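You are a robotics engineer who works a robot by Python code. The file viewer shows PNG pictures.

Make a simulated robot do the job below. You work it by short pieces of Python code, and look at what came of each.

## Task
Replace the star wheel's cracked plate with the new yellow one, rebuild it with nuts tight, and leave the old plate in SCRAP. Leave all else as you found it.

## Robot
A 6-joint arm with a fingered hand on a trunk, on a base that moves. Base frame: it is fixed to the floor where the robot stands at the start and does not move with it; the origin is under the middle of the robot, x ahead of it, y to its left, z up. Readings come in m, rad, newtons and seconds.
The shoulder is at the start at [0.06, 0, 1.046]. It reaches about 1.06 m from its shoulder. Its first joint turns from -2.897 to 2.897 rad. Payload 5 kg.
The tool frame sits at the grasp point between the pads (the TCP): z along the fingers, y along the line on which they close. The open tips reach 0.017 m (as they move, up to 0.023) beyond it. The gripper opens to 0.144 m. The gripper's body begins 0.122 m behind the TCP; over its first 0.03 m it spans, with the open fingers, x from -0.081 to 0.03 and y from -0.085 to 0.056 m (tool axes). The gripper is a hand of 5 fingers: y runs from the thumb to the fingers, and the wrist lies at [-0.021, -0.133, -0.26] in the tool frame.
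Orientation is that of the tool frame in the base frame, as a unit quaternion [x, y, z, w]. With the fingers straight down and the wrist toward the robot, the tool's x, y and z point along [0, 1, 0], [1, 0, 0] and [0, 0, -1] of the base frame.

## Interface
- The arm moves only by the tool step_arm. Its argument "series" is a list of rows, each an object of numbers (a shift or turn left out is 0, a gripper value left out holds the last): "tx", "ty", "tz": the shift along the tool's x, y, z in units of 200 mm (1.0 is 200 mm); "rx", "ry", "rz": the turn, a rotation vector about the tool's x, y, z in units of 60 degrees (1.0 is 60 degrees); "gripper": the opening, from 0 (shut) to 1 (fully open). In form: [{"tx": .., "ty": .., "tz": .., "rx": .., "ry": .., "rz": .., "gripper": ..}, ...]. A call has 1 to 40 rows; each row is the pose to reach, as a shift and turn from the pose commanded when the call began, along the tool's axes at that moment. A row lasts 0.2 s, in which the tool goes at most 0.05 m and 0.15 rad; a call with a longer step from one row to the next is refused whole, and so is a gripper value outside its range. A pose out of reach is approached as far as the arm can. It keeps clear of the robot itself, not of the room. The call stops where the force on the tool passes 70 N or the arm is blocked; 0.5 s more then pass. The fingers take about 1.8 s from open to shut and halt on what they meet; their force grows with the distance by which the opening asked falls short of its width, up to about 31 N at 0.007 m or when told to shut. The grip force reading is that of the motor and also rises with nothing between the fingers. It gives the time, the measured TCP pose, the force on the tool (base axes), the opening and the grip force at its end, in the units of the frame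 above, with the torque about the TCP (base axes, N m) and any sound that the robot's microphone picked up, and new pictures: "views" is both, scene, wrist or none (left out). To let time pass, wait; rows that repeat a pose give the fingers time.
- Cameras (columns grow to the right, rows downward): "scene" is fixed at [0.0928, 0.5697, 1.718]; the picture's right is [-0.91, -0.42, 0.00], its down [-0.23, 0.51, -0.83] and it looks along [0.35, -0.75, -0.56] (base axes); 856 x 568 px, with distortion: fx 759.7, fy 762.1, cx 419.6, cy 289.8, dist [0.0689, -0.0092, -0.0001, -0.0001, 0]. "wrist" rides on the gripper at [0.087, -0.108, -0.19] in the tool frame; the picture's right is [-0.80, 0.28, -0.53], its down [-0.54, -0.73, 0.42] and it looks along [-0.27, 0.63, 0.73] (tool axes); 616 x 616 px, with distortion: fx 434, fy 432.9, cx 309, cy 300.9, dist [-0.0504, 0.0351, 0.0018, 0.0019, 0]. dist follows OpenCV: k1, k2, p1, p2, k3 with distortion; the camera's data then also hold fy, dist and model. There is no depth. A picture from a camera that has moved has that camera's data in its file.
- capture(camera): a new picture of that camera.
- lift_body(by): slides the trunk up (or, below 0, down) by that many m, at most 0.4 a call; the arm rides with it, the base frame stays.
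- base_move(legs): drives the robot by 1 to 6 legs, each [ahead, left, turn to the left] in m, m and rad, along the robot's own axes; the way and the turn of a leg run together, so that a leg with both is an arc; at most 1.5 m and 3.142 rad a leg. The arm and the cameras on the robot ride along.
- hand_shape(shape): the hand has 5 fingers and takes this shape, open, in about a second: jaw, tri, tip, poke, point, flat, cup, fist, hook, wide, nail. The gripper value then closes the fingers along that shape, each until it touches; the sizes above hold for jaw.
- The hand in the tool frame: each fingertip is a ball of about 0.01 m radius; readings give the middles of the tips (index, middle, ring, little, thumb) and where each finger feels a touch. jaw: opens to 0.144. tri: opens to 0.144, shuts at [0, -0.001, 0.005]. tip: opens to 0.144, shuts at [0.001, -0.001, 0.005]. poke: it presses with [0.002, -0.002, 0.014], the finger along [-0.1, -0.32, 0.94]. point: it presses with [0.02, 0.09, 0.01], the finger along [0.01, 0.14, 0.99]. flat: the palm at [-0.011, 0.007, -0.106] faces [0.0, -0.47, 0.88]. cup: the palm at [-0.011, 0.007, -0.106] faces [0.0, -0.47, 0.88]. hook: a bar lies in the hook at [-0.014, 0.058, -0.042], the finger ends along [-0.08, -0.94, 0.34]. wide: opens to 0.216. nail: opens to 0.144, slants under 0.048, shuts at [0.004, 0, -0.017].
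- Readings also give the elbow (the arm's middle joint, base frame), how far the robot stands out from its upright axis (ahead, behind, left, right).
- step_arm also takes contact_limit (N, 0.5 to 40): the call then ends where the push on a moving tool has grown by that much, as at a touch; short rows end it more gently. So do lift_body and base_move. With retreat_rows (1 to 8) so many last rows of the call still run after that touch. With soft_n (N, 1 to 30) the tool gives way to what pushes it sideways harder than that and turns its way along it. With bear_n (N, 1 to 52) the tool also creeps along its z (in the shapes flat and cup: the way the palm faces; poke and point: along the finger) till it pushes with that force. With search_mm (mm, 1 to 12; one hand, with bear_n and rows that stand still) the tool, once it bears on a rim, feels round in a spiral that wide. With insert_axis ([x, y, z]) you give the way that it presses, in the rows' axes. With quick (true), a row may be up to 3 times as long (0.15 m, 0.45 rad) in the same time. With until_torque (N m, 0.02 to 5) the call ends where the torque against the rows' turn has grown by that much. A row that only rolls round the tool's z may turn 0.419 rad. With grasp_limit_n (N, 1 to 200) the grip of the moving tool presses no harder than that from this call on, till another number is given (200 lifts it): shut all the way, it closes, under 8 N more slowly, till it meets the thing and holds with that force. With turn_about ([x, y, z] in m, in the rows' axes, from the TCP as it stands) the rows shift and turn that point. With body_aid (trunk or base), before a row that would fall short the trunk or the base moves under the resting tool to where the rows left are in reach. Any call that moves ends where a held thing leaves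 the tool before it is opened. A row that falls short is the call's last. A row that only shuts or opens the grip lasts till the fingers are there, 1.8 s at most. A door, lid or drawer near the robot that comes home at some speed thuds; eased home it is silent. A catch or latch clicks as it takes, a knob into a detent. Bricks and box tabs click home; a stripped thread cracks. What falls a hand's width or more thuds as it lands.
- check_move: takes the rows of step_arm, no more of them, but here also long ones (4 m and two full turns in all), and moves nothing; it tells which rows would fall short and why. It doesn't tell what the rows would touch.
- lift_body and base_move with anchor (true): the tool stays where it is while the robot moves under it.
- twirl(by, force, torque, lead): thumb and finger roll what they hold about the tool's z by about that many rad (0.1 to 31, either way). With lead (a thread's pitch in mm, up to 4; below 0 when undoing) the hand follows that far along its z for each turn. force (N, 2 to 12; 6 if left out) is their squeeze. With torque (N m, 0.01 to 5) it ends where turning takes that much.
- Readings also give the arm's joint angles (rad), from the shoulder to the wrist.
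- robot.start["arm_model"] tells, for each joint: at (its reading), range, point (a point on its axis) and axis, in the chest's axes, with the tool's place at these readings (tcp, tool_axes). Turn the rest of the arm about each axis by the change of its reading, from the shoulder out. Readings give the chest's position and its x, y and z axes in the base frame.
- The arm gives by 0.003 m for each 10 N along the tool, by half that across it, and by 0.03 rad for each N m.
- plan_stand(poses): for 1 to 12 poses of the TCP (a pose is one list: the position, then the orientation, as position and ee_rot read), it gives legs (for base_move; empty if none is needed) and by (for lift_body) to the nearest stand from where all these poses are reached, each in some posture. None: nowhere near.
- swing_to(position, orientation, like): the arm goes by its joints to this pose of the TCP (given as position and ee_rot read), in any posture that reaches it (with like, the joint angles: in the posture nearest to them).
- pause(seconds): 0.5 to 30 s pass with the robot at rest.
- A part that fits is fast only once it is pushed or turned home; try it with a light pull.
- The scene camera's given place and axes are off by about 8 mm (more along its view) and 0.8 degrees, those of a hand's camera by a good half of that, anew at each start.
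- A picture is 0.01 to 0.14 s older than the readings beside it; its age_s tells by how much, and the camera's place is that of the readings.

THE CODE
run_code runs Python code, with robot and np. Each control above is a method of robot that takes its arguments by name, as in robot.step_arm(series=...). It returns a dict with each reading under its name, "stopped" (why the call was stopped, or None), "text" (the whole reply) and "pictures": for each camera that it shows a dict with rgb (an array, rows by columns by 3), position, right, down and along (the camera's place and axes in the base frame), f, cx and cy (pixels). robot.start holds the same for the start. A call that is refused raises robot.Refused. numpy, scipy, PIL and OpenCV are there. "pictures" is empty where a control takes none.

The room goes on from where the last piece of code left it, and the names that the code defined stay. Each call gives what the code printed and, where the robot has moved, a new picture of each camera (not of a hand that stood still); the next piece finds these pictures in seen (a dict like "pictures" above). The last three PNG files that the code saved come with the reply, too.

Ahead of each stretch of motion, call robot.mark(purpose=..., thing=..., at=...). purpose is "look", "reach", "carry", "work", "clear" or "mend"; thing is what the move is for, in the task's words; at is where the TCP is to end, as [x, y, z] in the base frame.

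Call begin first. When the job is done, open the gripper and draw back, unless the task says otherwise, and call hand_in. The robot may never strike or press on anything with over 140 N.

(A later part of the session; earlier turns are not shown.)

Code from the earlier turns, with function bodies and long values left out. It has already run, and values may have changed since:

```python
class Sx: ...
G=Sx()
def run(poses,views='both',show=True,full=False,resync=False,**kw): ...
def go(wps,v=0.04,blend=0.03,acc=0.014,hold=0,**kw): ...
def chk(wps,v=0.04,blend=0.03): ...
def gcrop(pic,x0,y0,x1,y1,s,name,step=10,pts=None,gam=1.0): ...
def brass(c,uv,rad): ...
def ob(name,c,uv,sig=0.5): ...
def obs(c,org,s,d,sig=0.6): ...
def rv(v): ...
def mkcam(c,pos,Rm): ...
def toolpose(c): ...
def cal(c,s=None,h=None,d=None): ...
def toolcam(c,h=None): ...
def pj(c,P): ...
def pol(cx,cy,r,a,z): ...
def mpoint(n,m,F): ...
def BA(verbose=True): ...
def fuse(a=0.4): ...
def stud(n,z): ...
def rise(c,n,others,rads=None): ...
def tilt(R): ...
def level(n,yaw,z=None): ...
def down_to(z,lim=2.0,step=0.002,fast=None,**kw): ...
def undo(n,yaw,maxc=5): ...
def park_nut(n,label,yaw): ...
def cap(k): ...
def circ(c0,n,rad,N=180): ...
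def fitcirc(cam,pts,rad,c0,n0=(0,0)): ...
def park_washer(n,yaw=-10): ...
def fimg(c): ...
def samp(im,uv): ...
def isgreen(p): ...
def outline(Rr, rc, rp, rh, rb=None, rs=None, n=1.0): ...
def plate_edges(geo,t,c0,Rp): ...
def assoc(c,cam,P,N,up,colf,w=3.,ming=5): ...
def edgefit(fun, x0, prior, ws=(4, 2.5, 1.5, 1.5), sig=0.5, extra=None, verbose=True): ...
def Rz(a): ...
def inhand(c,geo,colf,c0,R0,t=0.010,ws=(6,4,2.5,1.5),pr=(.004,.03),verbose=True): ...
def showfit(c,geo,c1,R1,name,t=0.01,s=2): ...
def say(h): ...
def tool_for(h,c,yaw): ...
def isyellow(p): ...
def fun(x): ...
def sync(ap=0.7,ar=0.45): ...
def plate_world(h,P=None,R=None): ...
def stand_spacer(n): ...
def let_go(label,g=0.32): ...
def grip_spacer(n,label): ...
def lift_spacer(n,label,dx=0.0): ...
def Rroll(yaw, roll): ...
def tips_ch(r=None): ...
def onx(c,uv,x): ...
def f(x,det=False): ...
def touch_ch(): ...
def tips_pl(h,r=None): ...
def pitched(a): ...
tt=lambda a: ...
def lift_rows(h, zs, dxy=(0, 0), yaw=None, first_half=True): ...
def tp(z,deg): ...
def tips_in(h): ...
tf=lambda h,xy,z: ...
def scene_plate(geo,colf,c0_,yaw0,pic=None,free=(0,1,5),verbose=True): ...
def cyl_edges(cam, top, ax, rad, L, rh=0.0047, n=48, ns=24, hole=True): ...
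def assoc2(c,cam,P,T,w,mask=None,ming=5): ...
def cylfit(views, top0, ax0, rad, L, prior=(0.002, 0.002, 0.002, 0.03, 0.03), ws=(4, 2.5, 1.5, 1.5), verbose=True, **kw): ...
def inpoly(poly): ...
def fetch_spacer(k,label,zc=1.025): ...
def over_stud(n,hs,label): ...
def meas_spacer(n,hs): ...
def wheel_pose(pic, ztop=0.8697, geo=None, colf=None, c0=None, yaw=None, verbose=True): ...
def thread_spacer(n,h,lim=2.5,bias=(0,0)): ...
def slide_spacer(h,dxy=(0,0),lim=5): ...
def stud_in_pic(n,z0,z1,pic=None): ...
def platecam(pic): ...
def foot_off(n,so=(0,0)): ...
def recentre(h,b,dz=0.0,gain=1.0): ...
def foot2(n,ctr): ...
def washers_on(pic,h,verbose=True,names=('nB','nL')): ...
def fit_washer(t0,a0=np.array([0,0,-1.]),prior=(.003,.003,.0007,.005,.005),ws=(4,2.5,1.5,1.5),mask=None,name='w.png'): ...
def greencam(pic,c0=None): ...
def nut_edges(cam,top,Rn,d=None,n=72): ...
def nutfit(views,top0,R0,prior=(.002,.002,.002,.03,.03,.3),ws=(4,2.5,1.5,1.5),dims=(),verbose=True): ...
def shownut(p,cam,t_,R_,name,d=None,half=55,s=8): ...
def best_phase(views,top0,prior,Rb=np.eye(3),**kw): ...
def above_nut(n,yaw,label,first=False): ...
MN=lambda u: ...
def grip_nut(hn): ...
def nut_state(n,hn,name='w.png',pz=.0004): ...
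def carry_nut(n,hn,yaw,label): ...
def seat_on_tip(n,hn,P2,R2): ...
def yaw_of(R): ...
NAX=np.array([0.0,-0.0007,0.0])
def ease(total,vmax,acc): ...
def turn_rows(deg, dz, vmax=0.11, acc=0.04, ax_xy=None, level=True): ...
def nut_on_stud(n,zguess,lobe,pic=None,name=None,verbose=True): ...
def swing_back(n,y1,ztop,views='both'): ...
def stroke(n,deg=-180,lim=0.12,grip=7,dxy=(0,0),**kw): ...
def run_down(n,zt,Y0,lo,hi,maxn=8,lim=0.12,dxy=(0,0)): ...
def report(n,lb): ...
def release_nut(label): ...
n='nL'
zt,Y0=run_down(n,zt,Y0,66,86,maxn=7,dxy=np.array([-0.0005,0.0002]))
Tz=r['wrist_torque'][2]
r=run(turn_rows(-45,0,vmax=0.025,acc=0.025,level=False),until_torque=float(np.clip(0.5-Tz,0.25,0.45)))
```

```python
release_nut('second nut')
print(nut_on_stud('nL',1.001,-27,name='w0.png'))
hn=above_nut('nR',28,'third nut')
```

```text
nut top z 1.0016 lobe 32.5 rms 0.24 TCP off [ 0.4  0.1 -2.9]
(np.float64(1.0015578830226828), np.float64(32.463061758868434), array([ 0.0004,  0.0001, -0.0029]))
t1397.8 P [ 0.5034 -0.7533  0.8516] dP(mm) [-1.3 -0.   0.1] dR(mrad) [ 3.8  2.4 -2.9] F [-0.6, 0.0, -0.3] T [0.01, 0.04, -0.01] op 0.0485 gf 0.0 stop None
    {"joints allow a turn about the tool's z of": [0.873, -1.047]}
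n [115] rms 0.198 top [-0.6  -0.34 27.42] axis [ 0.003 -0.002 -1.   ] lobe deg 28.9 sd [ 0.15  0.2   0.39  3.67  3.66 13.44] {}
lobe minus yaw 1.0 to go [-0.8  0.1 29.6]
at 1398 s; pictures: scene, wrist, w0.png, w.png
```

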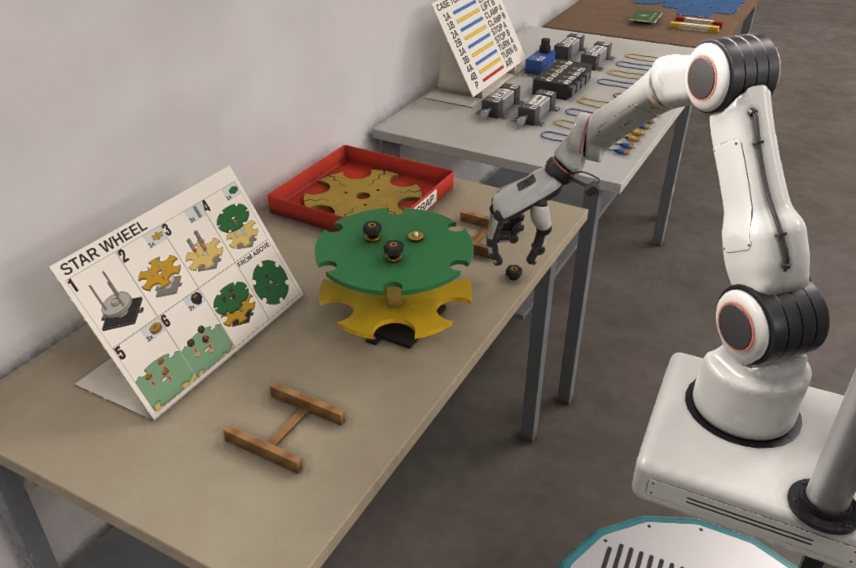

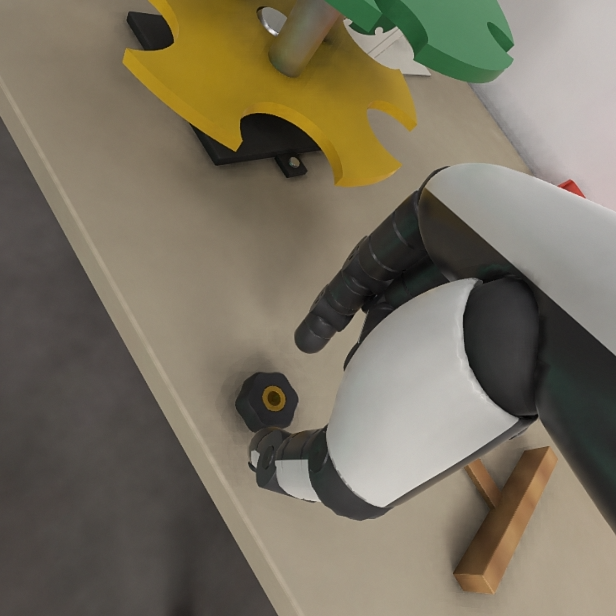

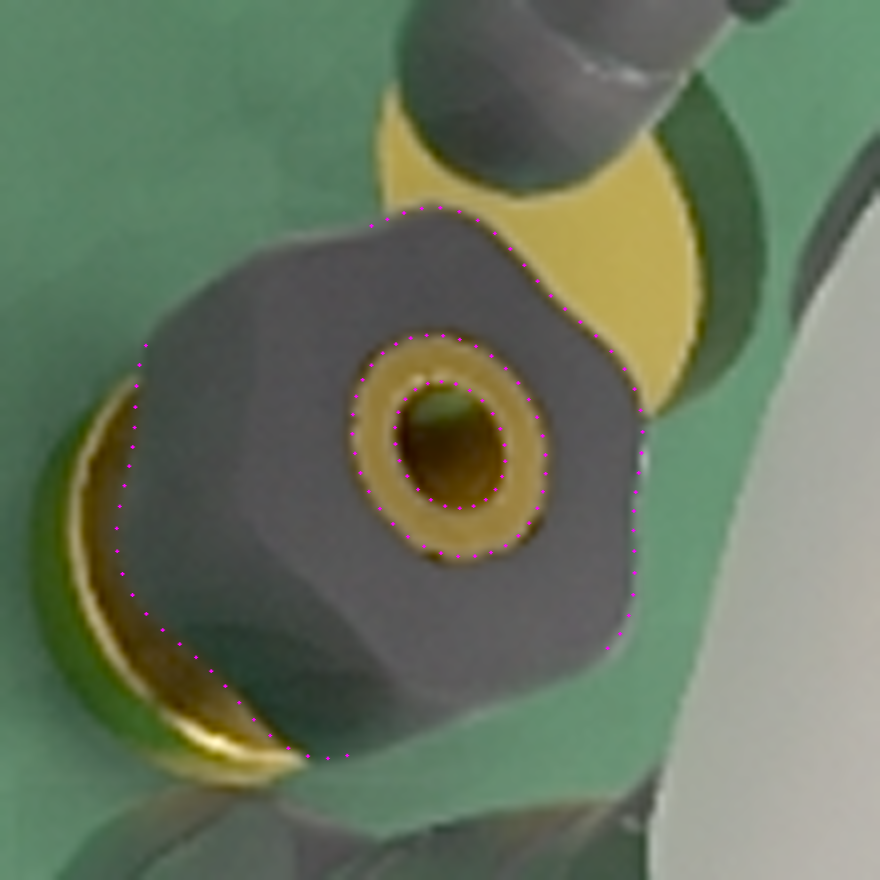

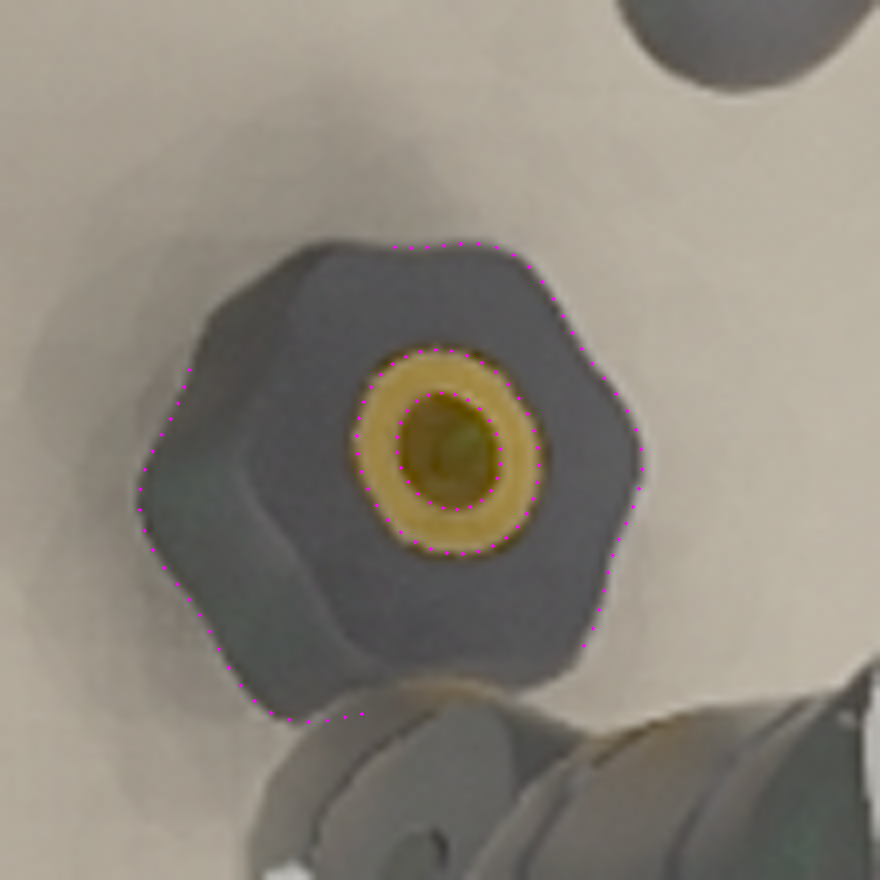

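```python
hn3=grip_nut(hn)
print(G.r['opening'],G.r['grip_force'],G.r['touch'] if 'touch' in G.r else None)
if hn3 is not None:
    hn=hn3;shownut(G.wrist,toolcam(G.wrist),hn[0],hn[1],'w.png')
```

```text
t1399.5 P [ 0.5049 -0.7527  0.8218] dP(mm) [ 0.8  0.8 -0.1] dR(mrad) [ 1.  -0.1 -2.2] F [-1.1, 0.3, 0.2] T [-0.01, -0.01, -0.02] op 0.0485 gf 0.1 stop None
    {"joints allow a turn about the tool's z of": [0.873, -1.047]}
t1401.2 P [ 0.504  -0.7533  0.8212] dP(mm) [-0.7 -0.4 -0.6] dR(mrad) [-0.5 -1.7 -2.9] F [-0.3, -1.4, 0.0] T [-0.04, -0.04, -0.02] op 0.0252 gf 6.9 stop None
    {'mean force': [0.1, 0.04, 0.16], 'touch': [[0.0002, 0.014, 0.0065], None, None, None, [0.0004, -0.0169, 0.0044]], "joints allow a turn about the tool's z of": [0.873, -1.047]}
n [91] rms 0.224 top [ 0.48 -2.28 -3.13] axis [ 0.006 -0.017 -1.   ] lobe deg 29.0 sd [ 0.17  0.22  0.38  7.73  6.61 18.45] {}
0.0252 6.9 [[0.0002, 0.014, 0.0065], None, None, None, [0.0004, -0.0169, 0.0044]]
at 1401 s; pictures: scene, wrist, w.png
```

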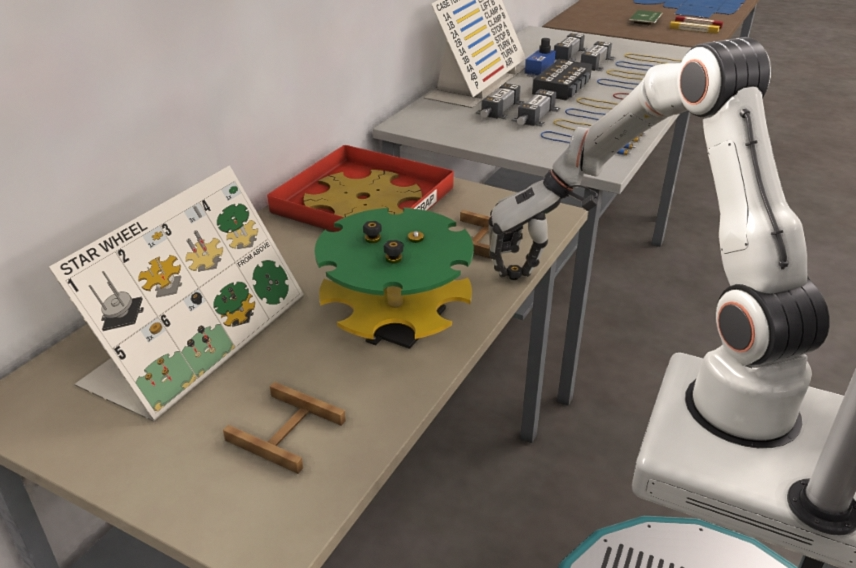

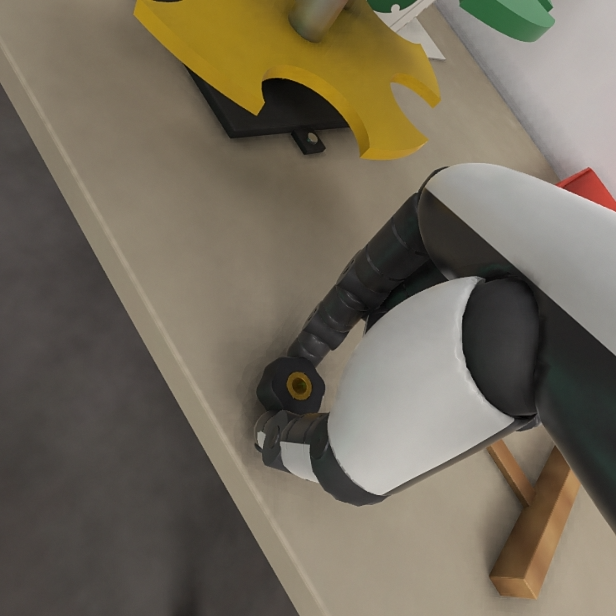

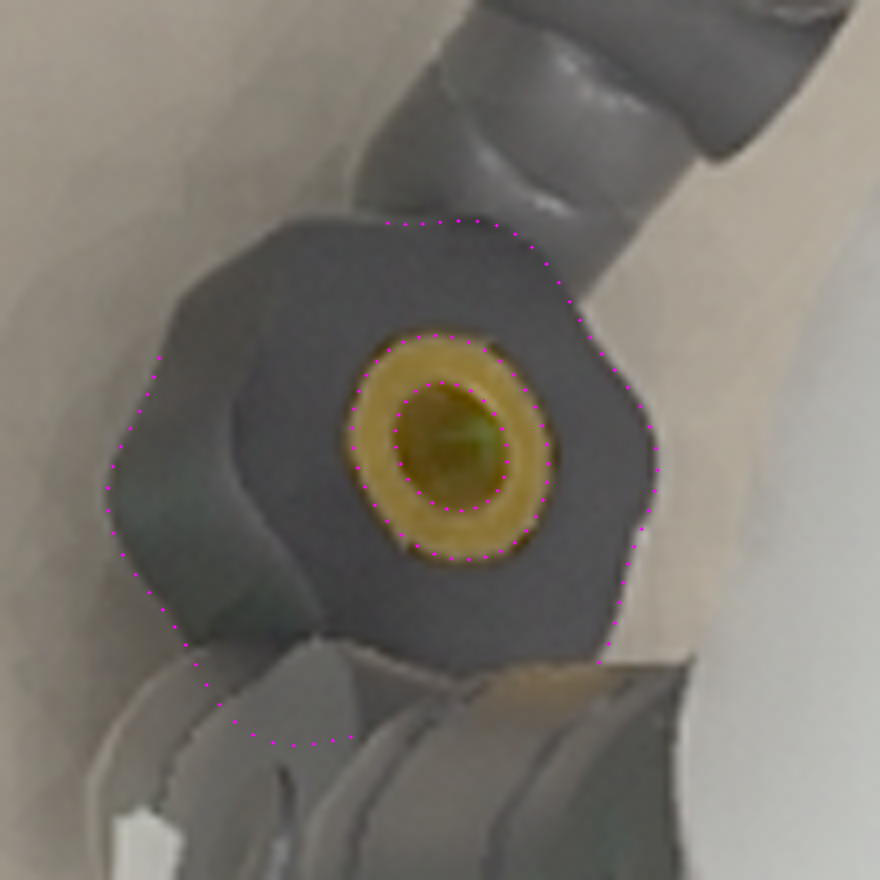

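```python
n='nR'
hn,P2,R2=carry_nut('nR',hn,70,'third nut')
```

```text
t1405.4 P [ 0.6427 -0.5535  1.0104] dP(mm) [-0.7  2.1  0.3] dR(mrad) [4.3 1.3 1.3] F [0.3, -0.1, -0.6] T [0.01, -0.03, -0.01] op 0.0248 gf 6.3 stop None
    {'touch': [[0.0, 0.0141, 0.0054], None, None, None, [0.0008, -0.0176, 0.0039]], "joints allow a turn about the tool's z of": [3.665, -0.524]}
n [92] rms 0.213 top [ 0.38 -2.43 -3.09] axis [-0.006 -0.033 -0.999] lobe deg 28.3 sd [ 0.16  0.21  0.35 11.41  9.61 20.94] {}
green seen at [0.12 0.55 0.19] rot [-0.4 -0.1 -7.6]
foot by pose [-0.53  2.57  4.02] by plate [-0.36  1.81  3.82] axis [-0.003 -0.037  0.999]
at 1405 s; pictures: scene, wrist, w.png
```

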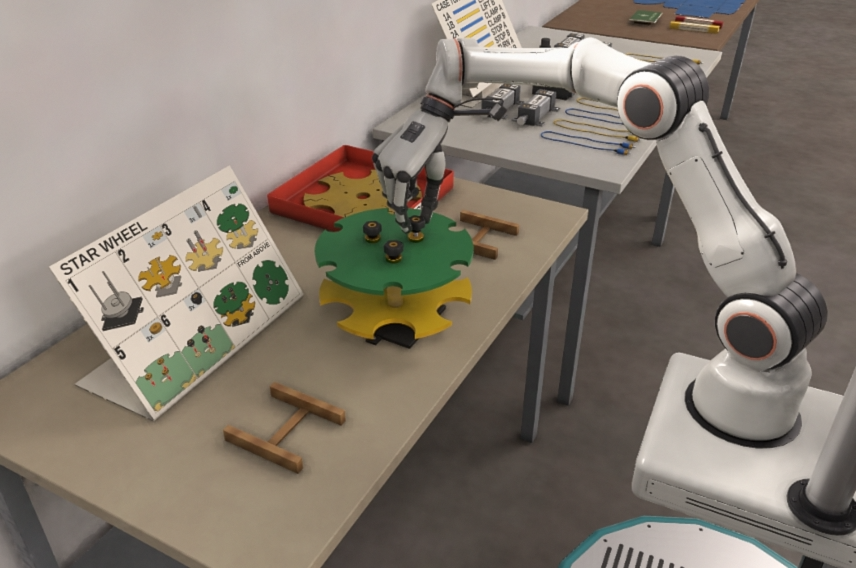

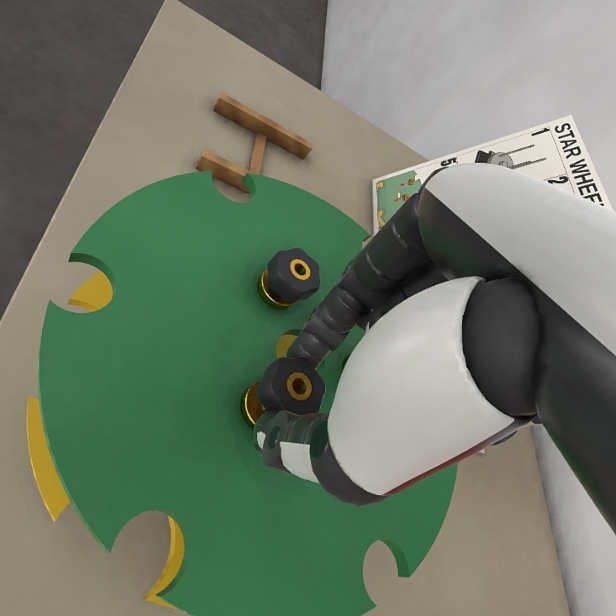

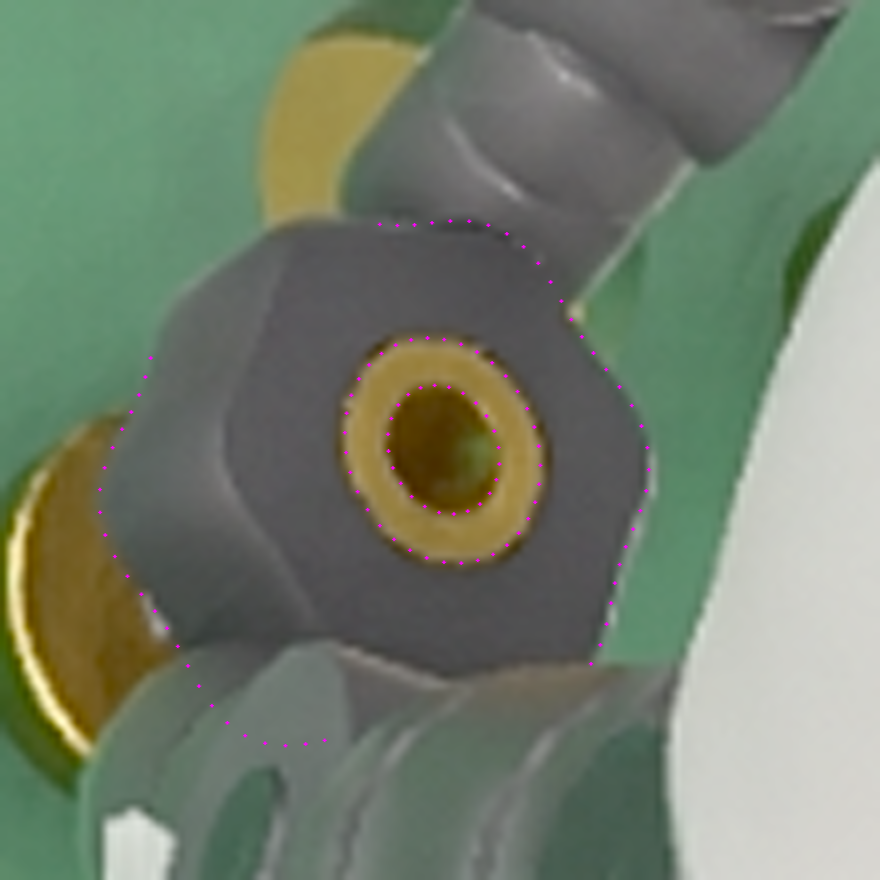

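```python
print(G.P,G.Pa,(G.Pa-G.P)*1e3)
p=cap('wrist');Pa_,Ra_=toolpose(p if isinstance(p,dict) and 'rgb' in p else G.wrist);print(Pa_,(Pa_-G.P)*1e3)
```

```text
[ 0.6431 -0.554   1.0101] [ 0.643  -0.5534  1.0101] [-0.1151  0.6655  0.0155]
[ 0.643  -0.5534  1.0101] [-0.1151  0.6655  0.0155]
at 1405 s; pictures: none, as the robot has not moved
```

```python
P_=G.P+np.array([0.0002,-0.001,-0.0025])
r=run([(G.P+0.6*(P_-G.P),G.R),(P_,G.R)]);sync()
hn,P2,R2=nut_state(n,hn)
```

```text
t1406.3 P [ 0.6435 -0.5549  1.0083] dP(mm) [0.2 0.1 0.7] dR(mrad) [ 4.6 -0.2  0.1] F [0.7, 1.1, -0.1] T [0.0, -0.03, -0.01] op 0.0248 gf 7.1 stop None
    {'touch': [[0.0002, 0.0143, 0.0056], None, None, None, [-0.0003, -0.0182, 0.0038]], "joints allow a turn about the tool's z of": [3.665, -0.524]}
n [92] rms 0.185 top [ 0.39 -2.42 -3.09] axis [-0.008 -0.033 -0.999] lobe deg 28.0 sd [ 0.16  0.21  0.35 11.24  9.22 21.01] {}
green seen at [ 0.18  0.2  -0.21] rot [ 1.1 -0.  -7.1]
foot by pose [-0.16  1.1   1.44] by plate [-0.06  0.72  1.69] axis [-0.002 -0.038  0.999]
at 1406 s; pictures: scene, wrist, w.png
```

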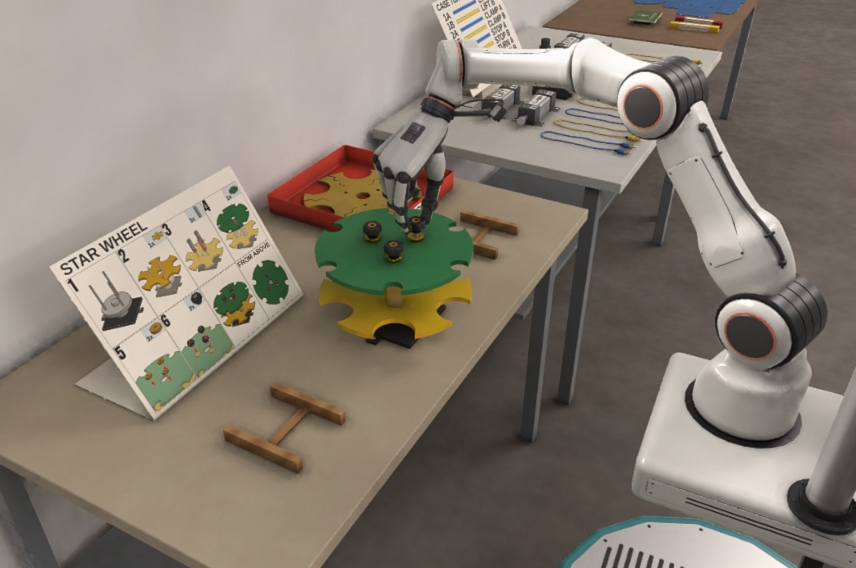

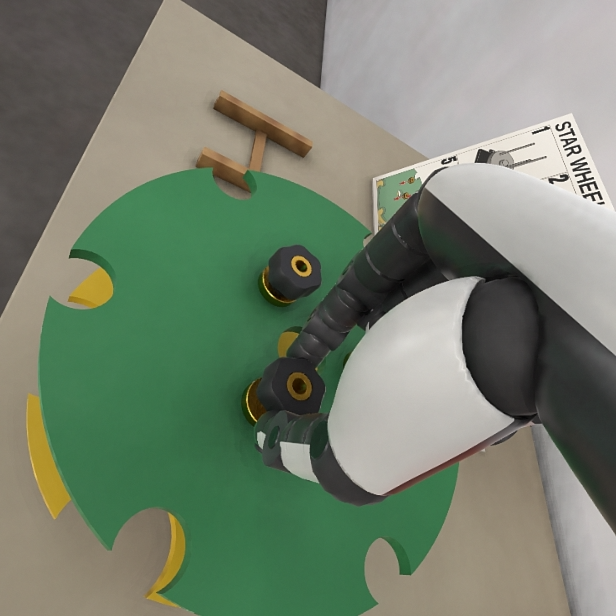

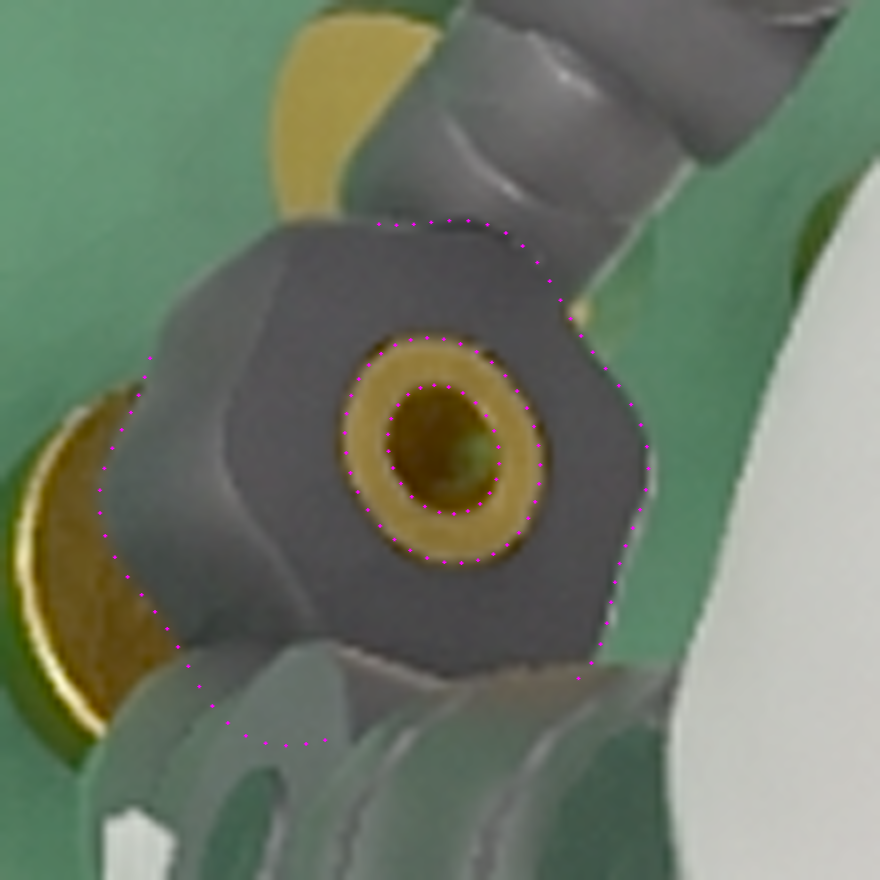

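```python
P_=G.P+np.array([0.0001,-0.0003,0]);R_=G.R.copy()
r=run([(P_+[0,0,z-0.0016],R_) for z in np.arange(0.0005,-0.0062,-0.001)],contact_limit=2.5);sync()
hn,P2,R2=nut_state(n,hn)
```

```text
t1407.8 P [ 0.6437 -0.5551  1.0031] dP(mm) [0. 0. 0.] dR(mrad) [0. 0. 0.] F [-1.2, 2.1, 0.6] T [0.01, 0.02, 0.0] op 0.0243 gf 7.1 stop stopped in row 5: the force on the tool changed by as much as was asked; the commanded pose now lies on the row's line, as far along as the tool got
    {'touch': [[-0.0004, 0.0132, 0.0061], None, None, None, [-0.0001, -0.0171, 0.0035]], "joints allow a turn about the tool's z of": [3.665, -0.524], 'stopped in row 5': "the force on the tool changed by as much as was asked; the commanded pose now lies on the row's line, as far along as the tool got"}
n [92] rms 0.196 top [ 0.64 -1.84 -3.15] axis [-0.013 -0.028 -1.   ] lobe deg 28.8 sd [ 0.16  0.2   0.34 11.2   9.17 21.05] {}
green seen at [-0.2   1.37 -0.84] rot [-0.5 -0.3 -8.1]
foot by pose [-0.31  1.88 -3.18] by plate [ 0.21  0.29 -2.35] axis [ 0.002 -0.028  1.   ]
at 1408 s; pictures: scene, wrist, w.png
```

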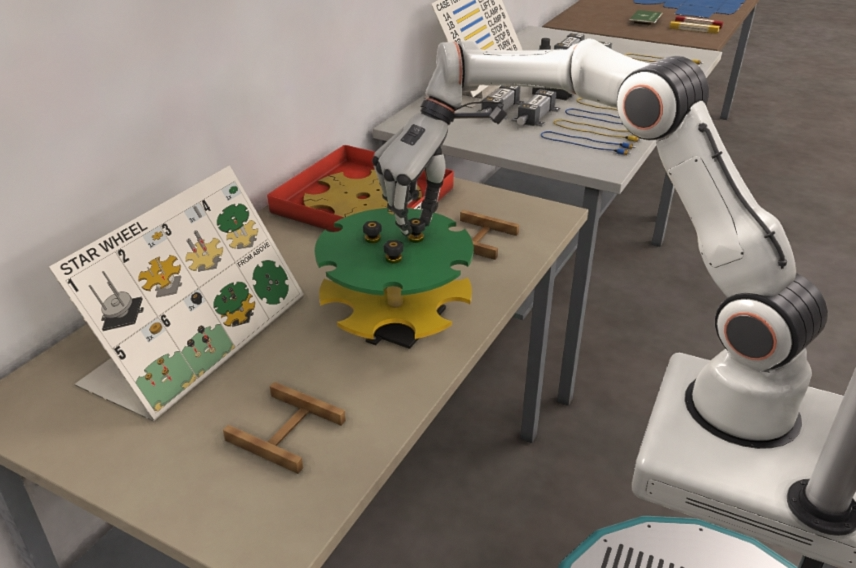

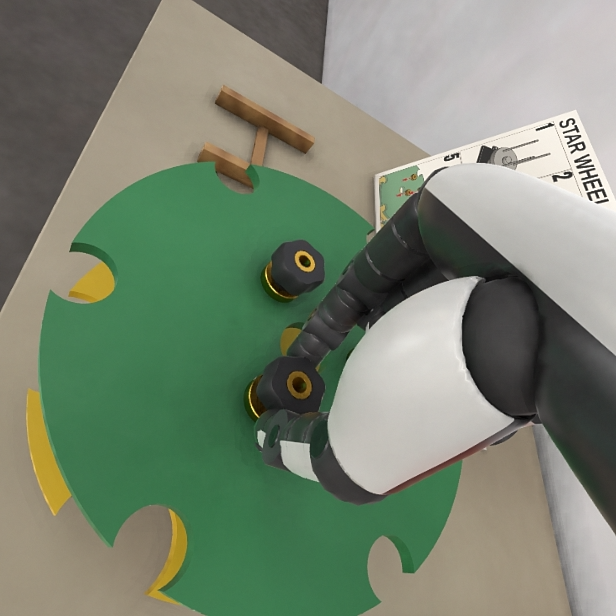

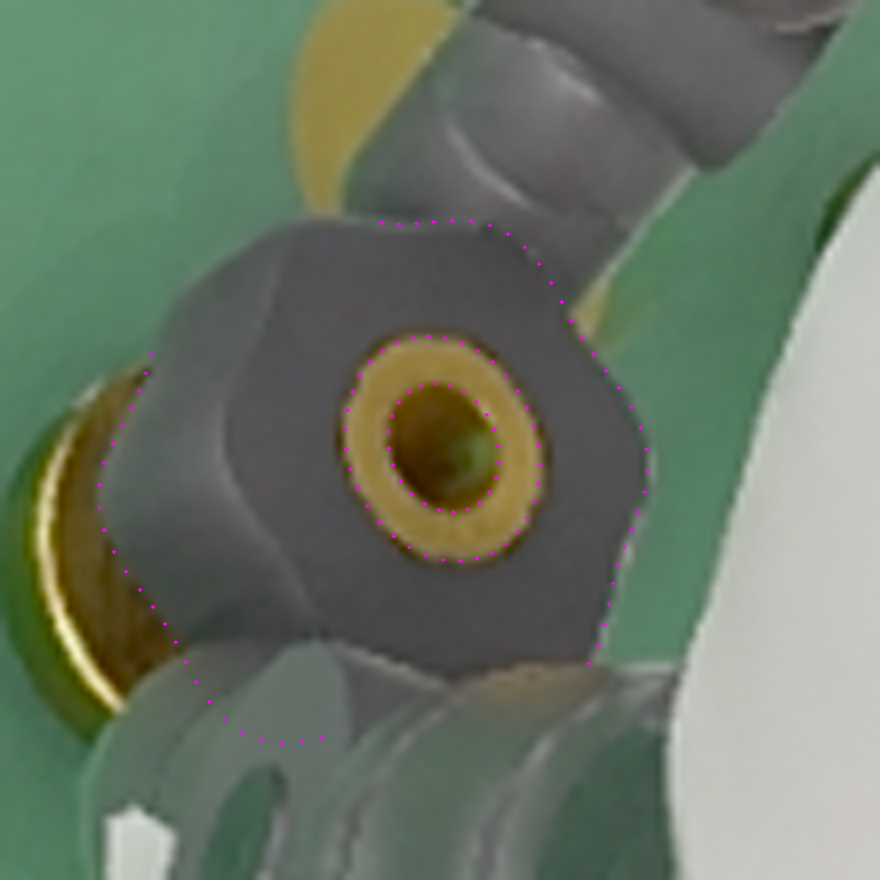

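```python
print(NAX)
robot.mark(purpose='work',thing='third nut',at=[float(v) for v in stud(n,0.999)])
NAX0=NAX.copy();NAX=NAX0.copy();NAX[:2]=[0.0004,-0.0014]
r=run(turn_rows(-180,-0.0006,ax_xy=stud(n,0)[:2]),bear_n=3)
NAX=NAX0
G.P[2]=r['position'][2]-0.0008
G.Pa,G.Ra=toolpose(G.wrist)
print(G.P,G.Pa,yaw_of(G.Ra))
hn,P2,R2=nut_state(n,hn,pz=.001)
if not r['stopped']:
    Pp=G.P.copy()
    r=run([(Pp+[0,0,0.0028],G.R)]*3)
    G.Pa,G.Ra=toolpose(G.wrist)
    print(G.P,G.Pa)
    hn,P2,R2=nut_state(n,hn,pz=.001)
```

```text
[ 0.     -0.0007  0.    ]
t1414.5 P [ 0.6407 -0.5605  1.0021] dP(mm) [-0.9 -2.1 -0.2] dR(mrad) [ 0.9 -6.3 -2.1] F [-2.6, 4.0, 2.9] T [0.08, -0.01, 0.07] op 0.0255 gf 6.7 stop None
    {'touch': [[0.0004, 0.0128, 0.0056], None, None, None, [0.0001, -0.0183, 0.0031]], "joints allow a turn about the tool's z of": [0.524, -3.665]}
[ 0.6416 -0.5584  1.0013] [ 0.6414 -0.5608  1.0018] -110.031430788947
n [91] rms 0.187 top [ 0.09 -2.98 -3.76] axis [-0.005 -0.033 -0.999] lobe deg 24.1 sd [ 0.25  0.33  0.58 11.82  9.52 19.51] {}
green seen at [ 0.08 -0.66 -0.14] rot [-0.8  0.6 -7. ]
foot by pose [ 0.04 -1.66 -3.6 ] by plate [ 0.24 -1.19 -3.51] axis [0.    0.032 0.999]
t1415.2 P [ 0.6406 -0.5604  1.0026] dP(mm) [-1.  -2.  -1.5] dR(mrad) [ 0.  0. -4.] F [-2.0, 2.3, -1.8] T [0.07, 0.07, 0.04] op 0.0255 gf 7.2 stop None
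    {'mean force': [-2.01, 2.66, -1.27], 'touch': [[0.0, 0.0124, 0.0064], None, None, None, [-0.0002, -0.0184, 0.0037]], "joints allow a turn about the tool's z of": [0.524, -3.665]}
[ 0.6416 -0.5584  1.0041] [ 0.641  -0.5606  1.0021]
n [90] rms 0.180 top [ 0.28 -3.15 -3.54] axis [-0.004 -0.026 -1.   ] lobe deg 24.8 sd [ 0.24  0.32  0.56 11.79  9.25 19.25] {}
green seen at [-0.32 -0.42 -0.48] rot [-1.7  2.  -6.4]
foot by pose [-0.21 -1.11 -3.58] by plate [ 0.35 -0.88 -3.22] axis [0.002 0.024 1.   ]
at 1415 s; pictures: scene, wrist, w.png
```

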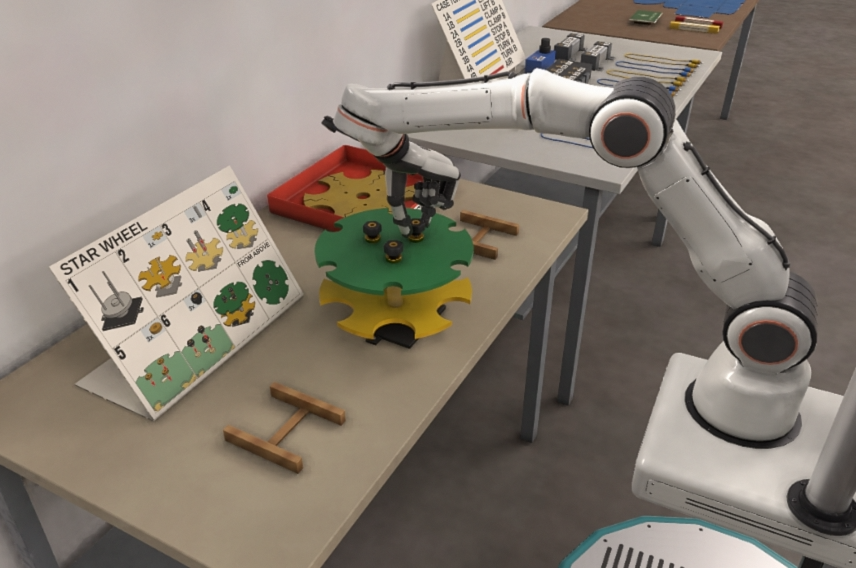

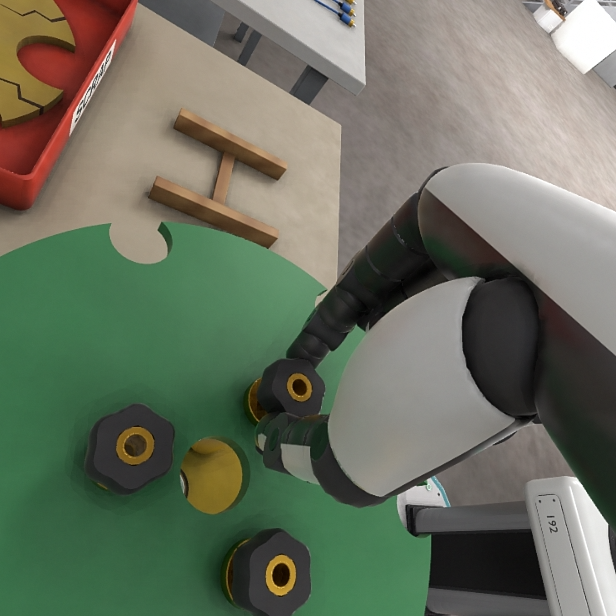

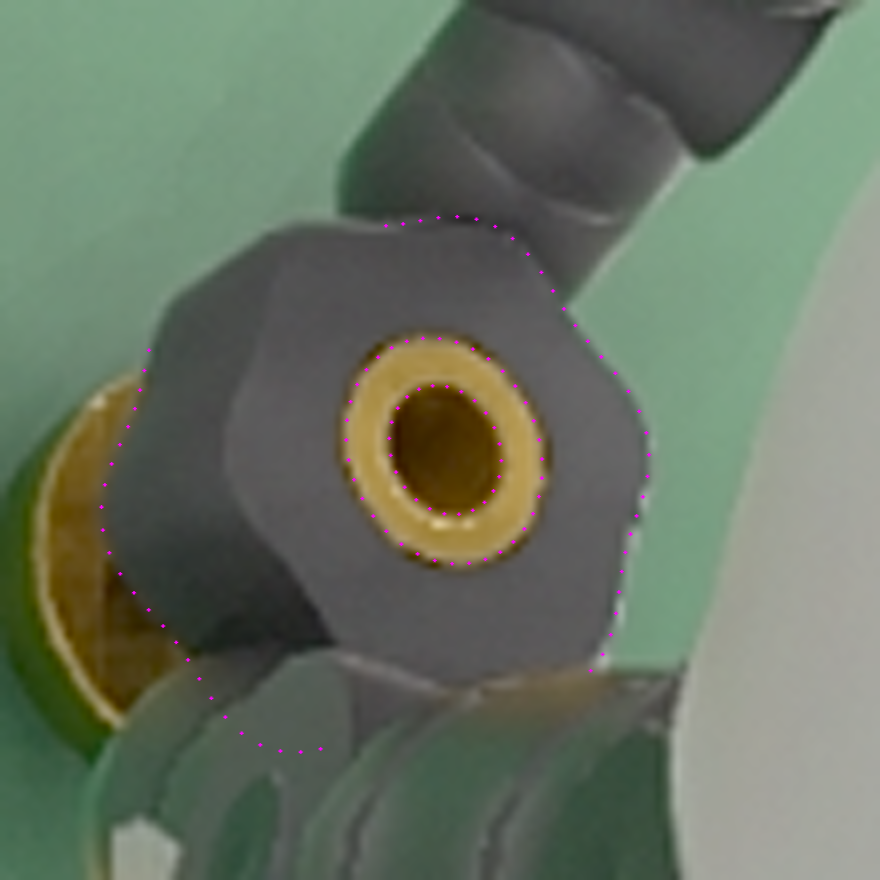

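```python
G.P[:2]=[0.6412,-0.5607]
zt,Y0=run_down(n,1.0058,75,66,90,maxn=3,dxy=np.array([-0.0003,0.0001]))
print(zt,Y0)
```

```text
nut top z 1.0061 lobe 14.8 rms 0.24 TCP off [ 0.4  1.2 -2.9]
t1428.2 yaw -104.8 z 1.0012 F [-1.0, -1.0, 0.2] T [-0.06, 0.04, 0.04] op 0.0268 gf 7.0 None {}
   nut top z 1.0054 lobe 18.7 rms 0.25 TCP off [ 0.5 -0.2 -2.3]
t1441.8 yaw -104.9 z 1.0031 F [-0.4, -0.5, 2.3] T [-0.01, 0.04, 0.02] op 0.0259 gf 6.9 None {}
   nut top z 1.0048 lobe 19.1 rms 0.24 TCP off [-0.1 -0.1 -3.1]
t1455.6 yaw -102.1 z 1.0007 F [-0.2, 0.9, 0.0] T [-0.04, 0.03, 0.03] op 0.0276 gf 6.9 None {}
1.0041662704504153 79.12580741856061
at 1456 s; pictures: scene, wrist, w.png
```

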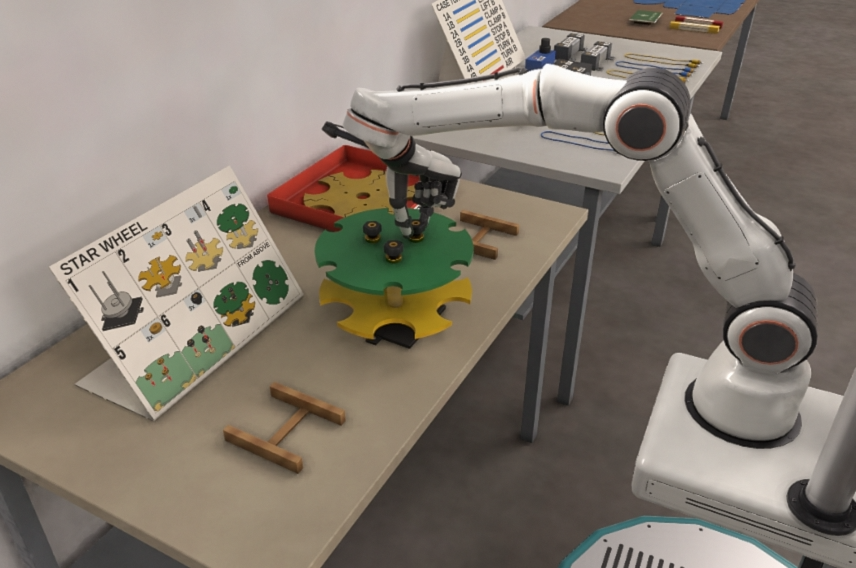

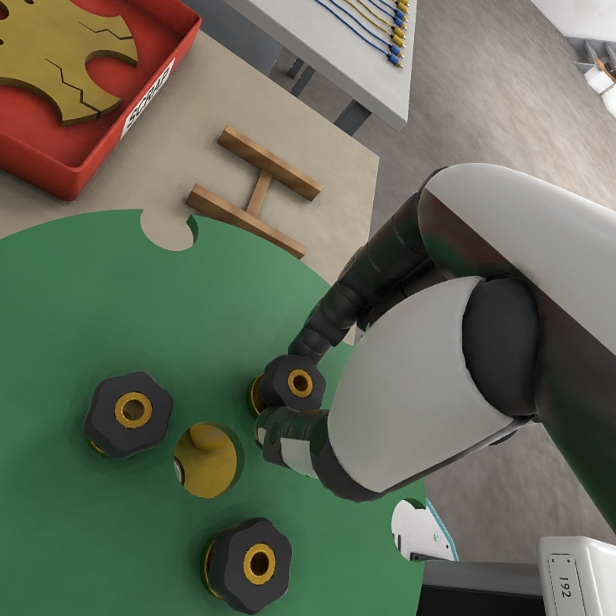

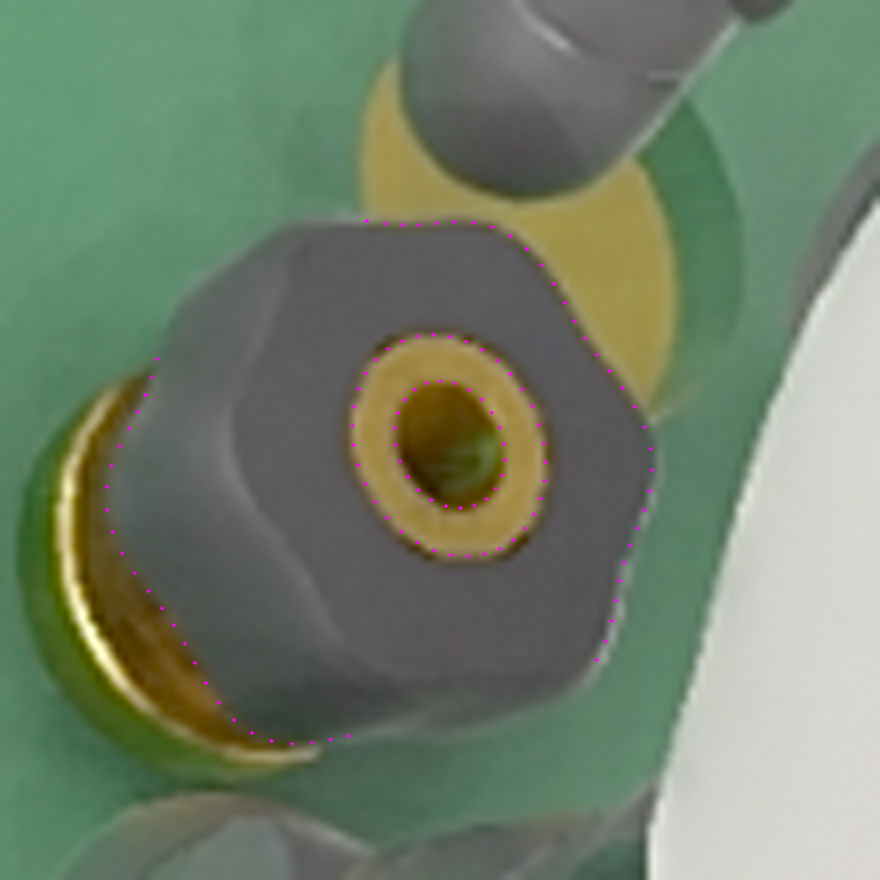

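```python
zt,Y0=run_down(n,zt,Y0,66,88,maxn=7,dxy=np.array([-0.0003,0.0001]))
print(zt,Y0)
lb=report(n,yaw_of(G.R)+10)
```

```text
nut top z 1.0042 lobe 21.3 rms 0.24 TCP off [-0.1  0.2 -2. ]
t1469.0 yaw -100.8 z 1.0007 F [0.3, 1.9, -0.5] T [0.02, -0.02, 0.02] op 0.0279 gf 7.4 None {}
   nut top z 1.0035 lobe 23.1 rms 0.26 TCP off [-0.2  0.6 -2.1]
t1482.2 yaw -98.8 z 1.0007 F [0.0, 0.4, 0.5] T [0.02, 0.01, 0.05] op 0.0268 gf 7.1 None {}
   nut top z 1.0029 lobe 24.3 rms 0.25 TCP off [-0.  -0.4 -2.2]
t1496.0 yaw -96.7 z 0.9993 F [2.2, 0.8, 2.4] T [-0.01, -0.01, 0.07] op 0.0223 gf 6.7 None {}
   nut top z 1.0023 lobe 26.0 rms 0.24 TCP off [ 0.1 -0.5 -2. ]
t1509.7 yaw -96.0 z 0.9991 F [0.7, -2.0, -0.1] T [-0.04, 0.01, 0.04] op 0.0246 gf 7.4 None {}
   nut top z 1.0017 lobe 27.4 rms 0.28 TCP off [-0.4  0.7 -3.1]
t1521.1 yaw -18.2 z 0.9994 F [1.3, -0.2, 0.1] T [0.0, -0.01, 0.14] op 0.0238 gf 6.9 stopped in row 18: the torque grew by the amount asked; the commanded pose is now the measured one {}
1.0016655512076755 86.0238945346137
t1521.1 yaw -18.2 F [1.3, -0.2, 0.1] T [0.0, -0.01, 0.14] op 0.0238 gf 6.9 stopped in row 18: the torque grew by the amount asked; the commanded pose is now the measured one [[-0.0007, 0.0144, 0.006], None, None, None, [-0.0001, -0.0186, 0.004]] []
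   nut top z 1.0016 lobe 56.6 rms 0.19 TCP off [ 1.5  0.3 -2.4]
at 1521 s; pictures: scene, wrist, w.png
```

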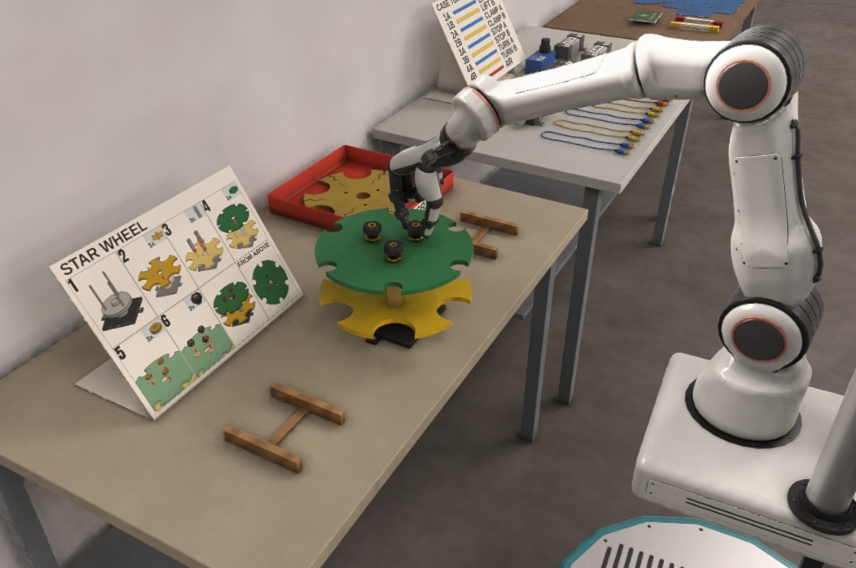

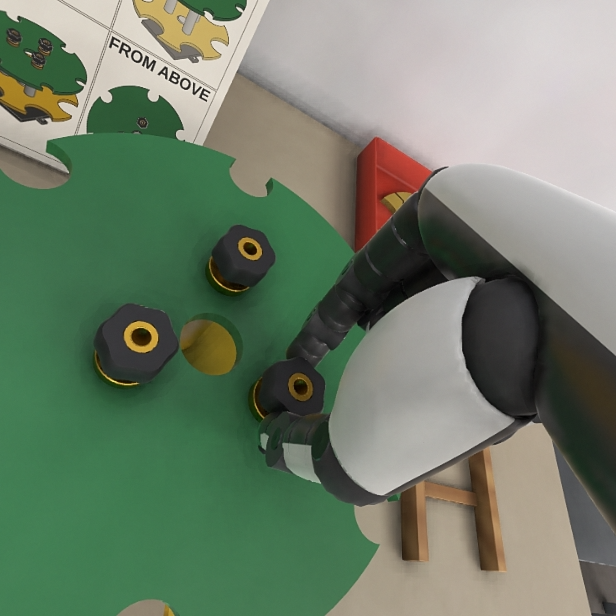

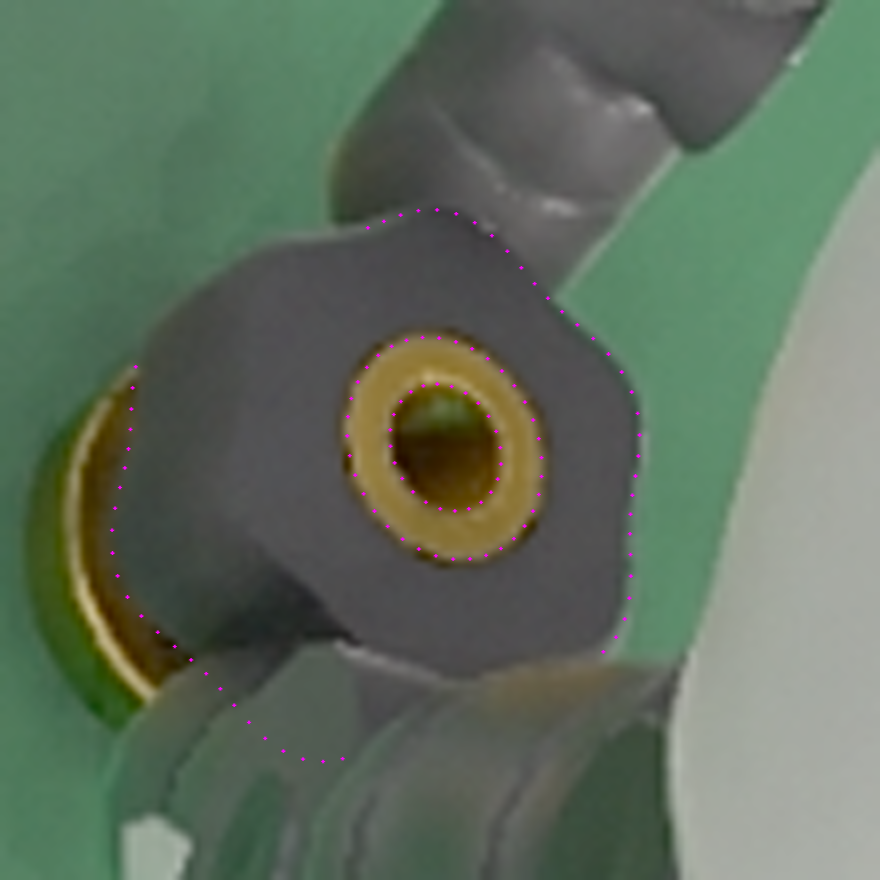

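```python
r=run([(G.P,G.R,0.0)]*5,grasp_limit_n=25,views=None)
Tz=r['wrist_torque'][2]
r=run(turn_rows(-45,0,vmax=0.025,acc=0.025,level=False),until_torque=float(np.clip(0.51-Tz,0.25,0.45)))
lb=report(n,-3.4-24)
```

```text
t1522.4 P [ 0.6446 -0.5563  0.9992] dP(mm) [-0.2  0.4 -0.2] dR(mrad) [1.6 1.2 4.4] F [0.6, -1.6, 1.0] T [0.0, -0.03, 0.26] op 0.022 gf 25.2 stop None
    {'mean force': [0.54, -1.63, 0.05], 'touch': [[-0.0011, 0.0148, 0.0054], None, None, None, [0.0002, -0.017, 0.0036]], "joints allow a turn about the tool's z of": [2.094, 0.0]}
t1529.3 P [ 0.6439 -0.5582  1.    ] dP(mm) [0. 0. 0.] dR(mrad) [0. 0. 0.] F [0.0, -4.2, 1.5] T [0.0, -0.03, 0.49] op 0.0215 gf 24.9 stop stopped in row 20: the torque grew by the amount asked; the commanded pose is now the measured one
    {'touch': [[-0.0012, 0.015, 0.0059], None, None, None, [0.0015, -0.0166, 0.0047]], "joints allow a turn about the tool's z of": [1.745, -0.524], 'stopped in row 20': 'the torque grew by the amount asked; the commanded pose is now the measured one'}
t1529.3 yaw -42.6 F [0.0, -4.2, 1.5] T [0.0, -0.03, 0.49] op 0.0215 gf 24.9 stopped in row 20: the torque grew by the amount asked; the commanded pose is now the measured one [[-0.0012, 0.015, 0.0059], None, None, None, [0.0015, -0.0166, 0.0047]] []
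   nut top z 1.0014 lobe 31.2 rms 0.21 TCP off [ 1.  -0.1 -2.4]
at 1529 s; pictures: scene, wrist, w.png
```

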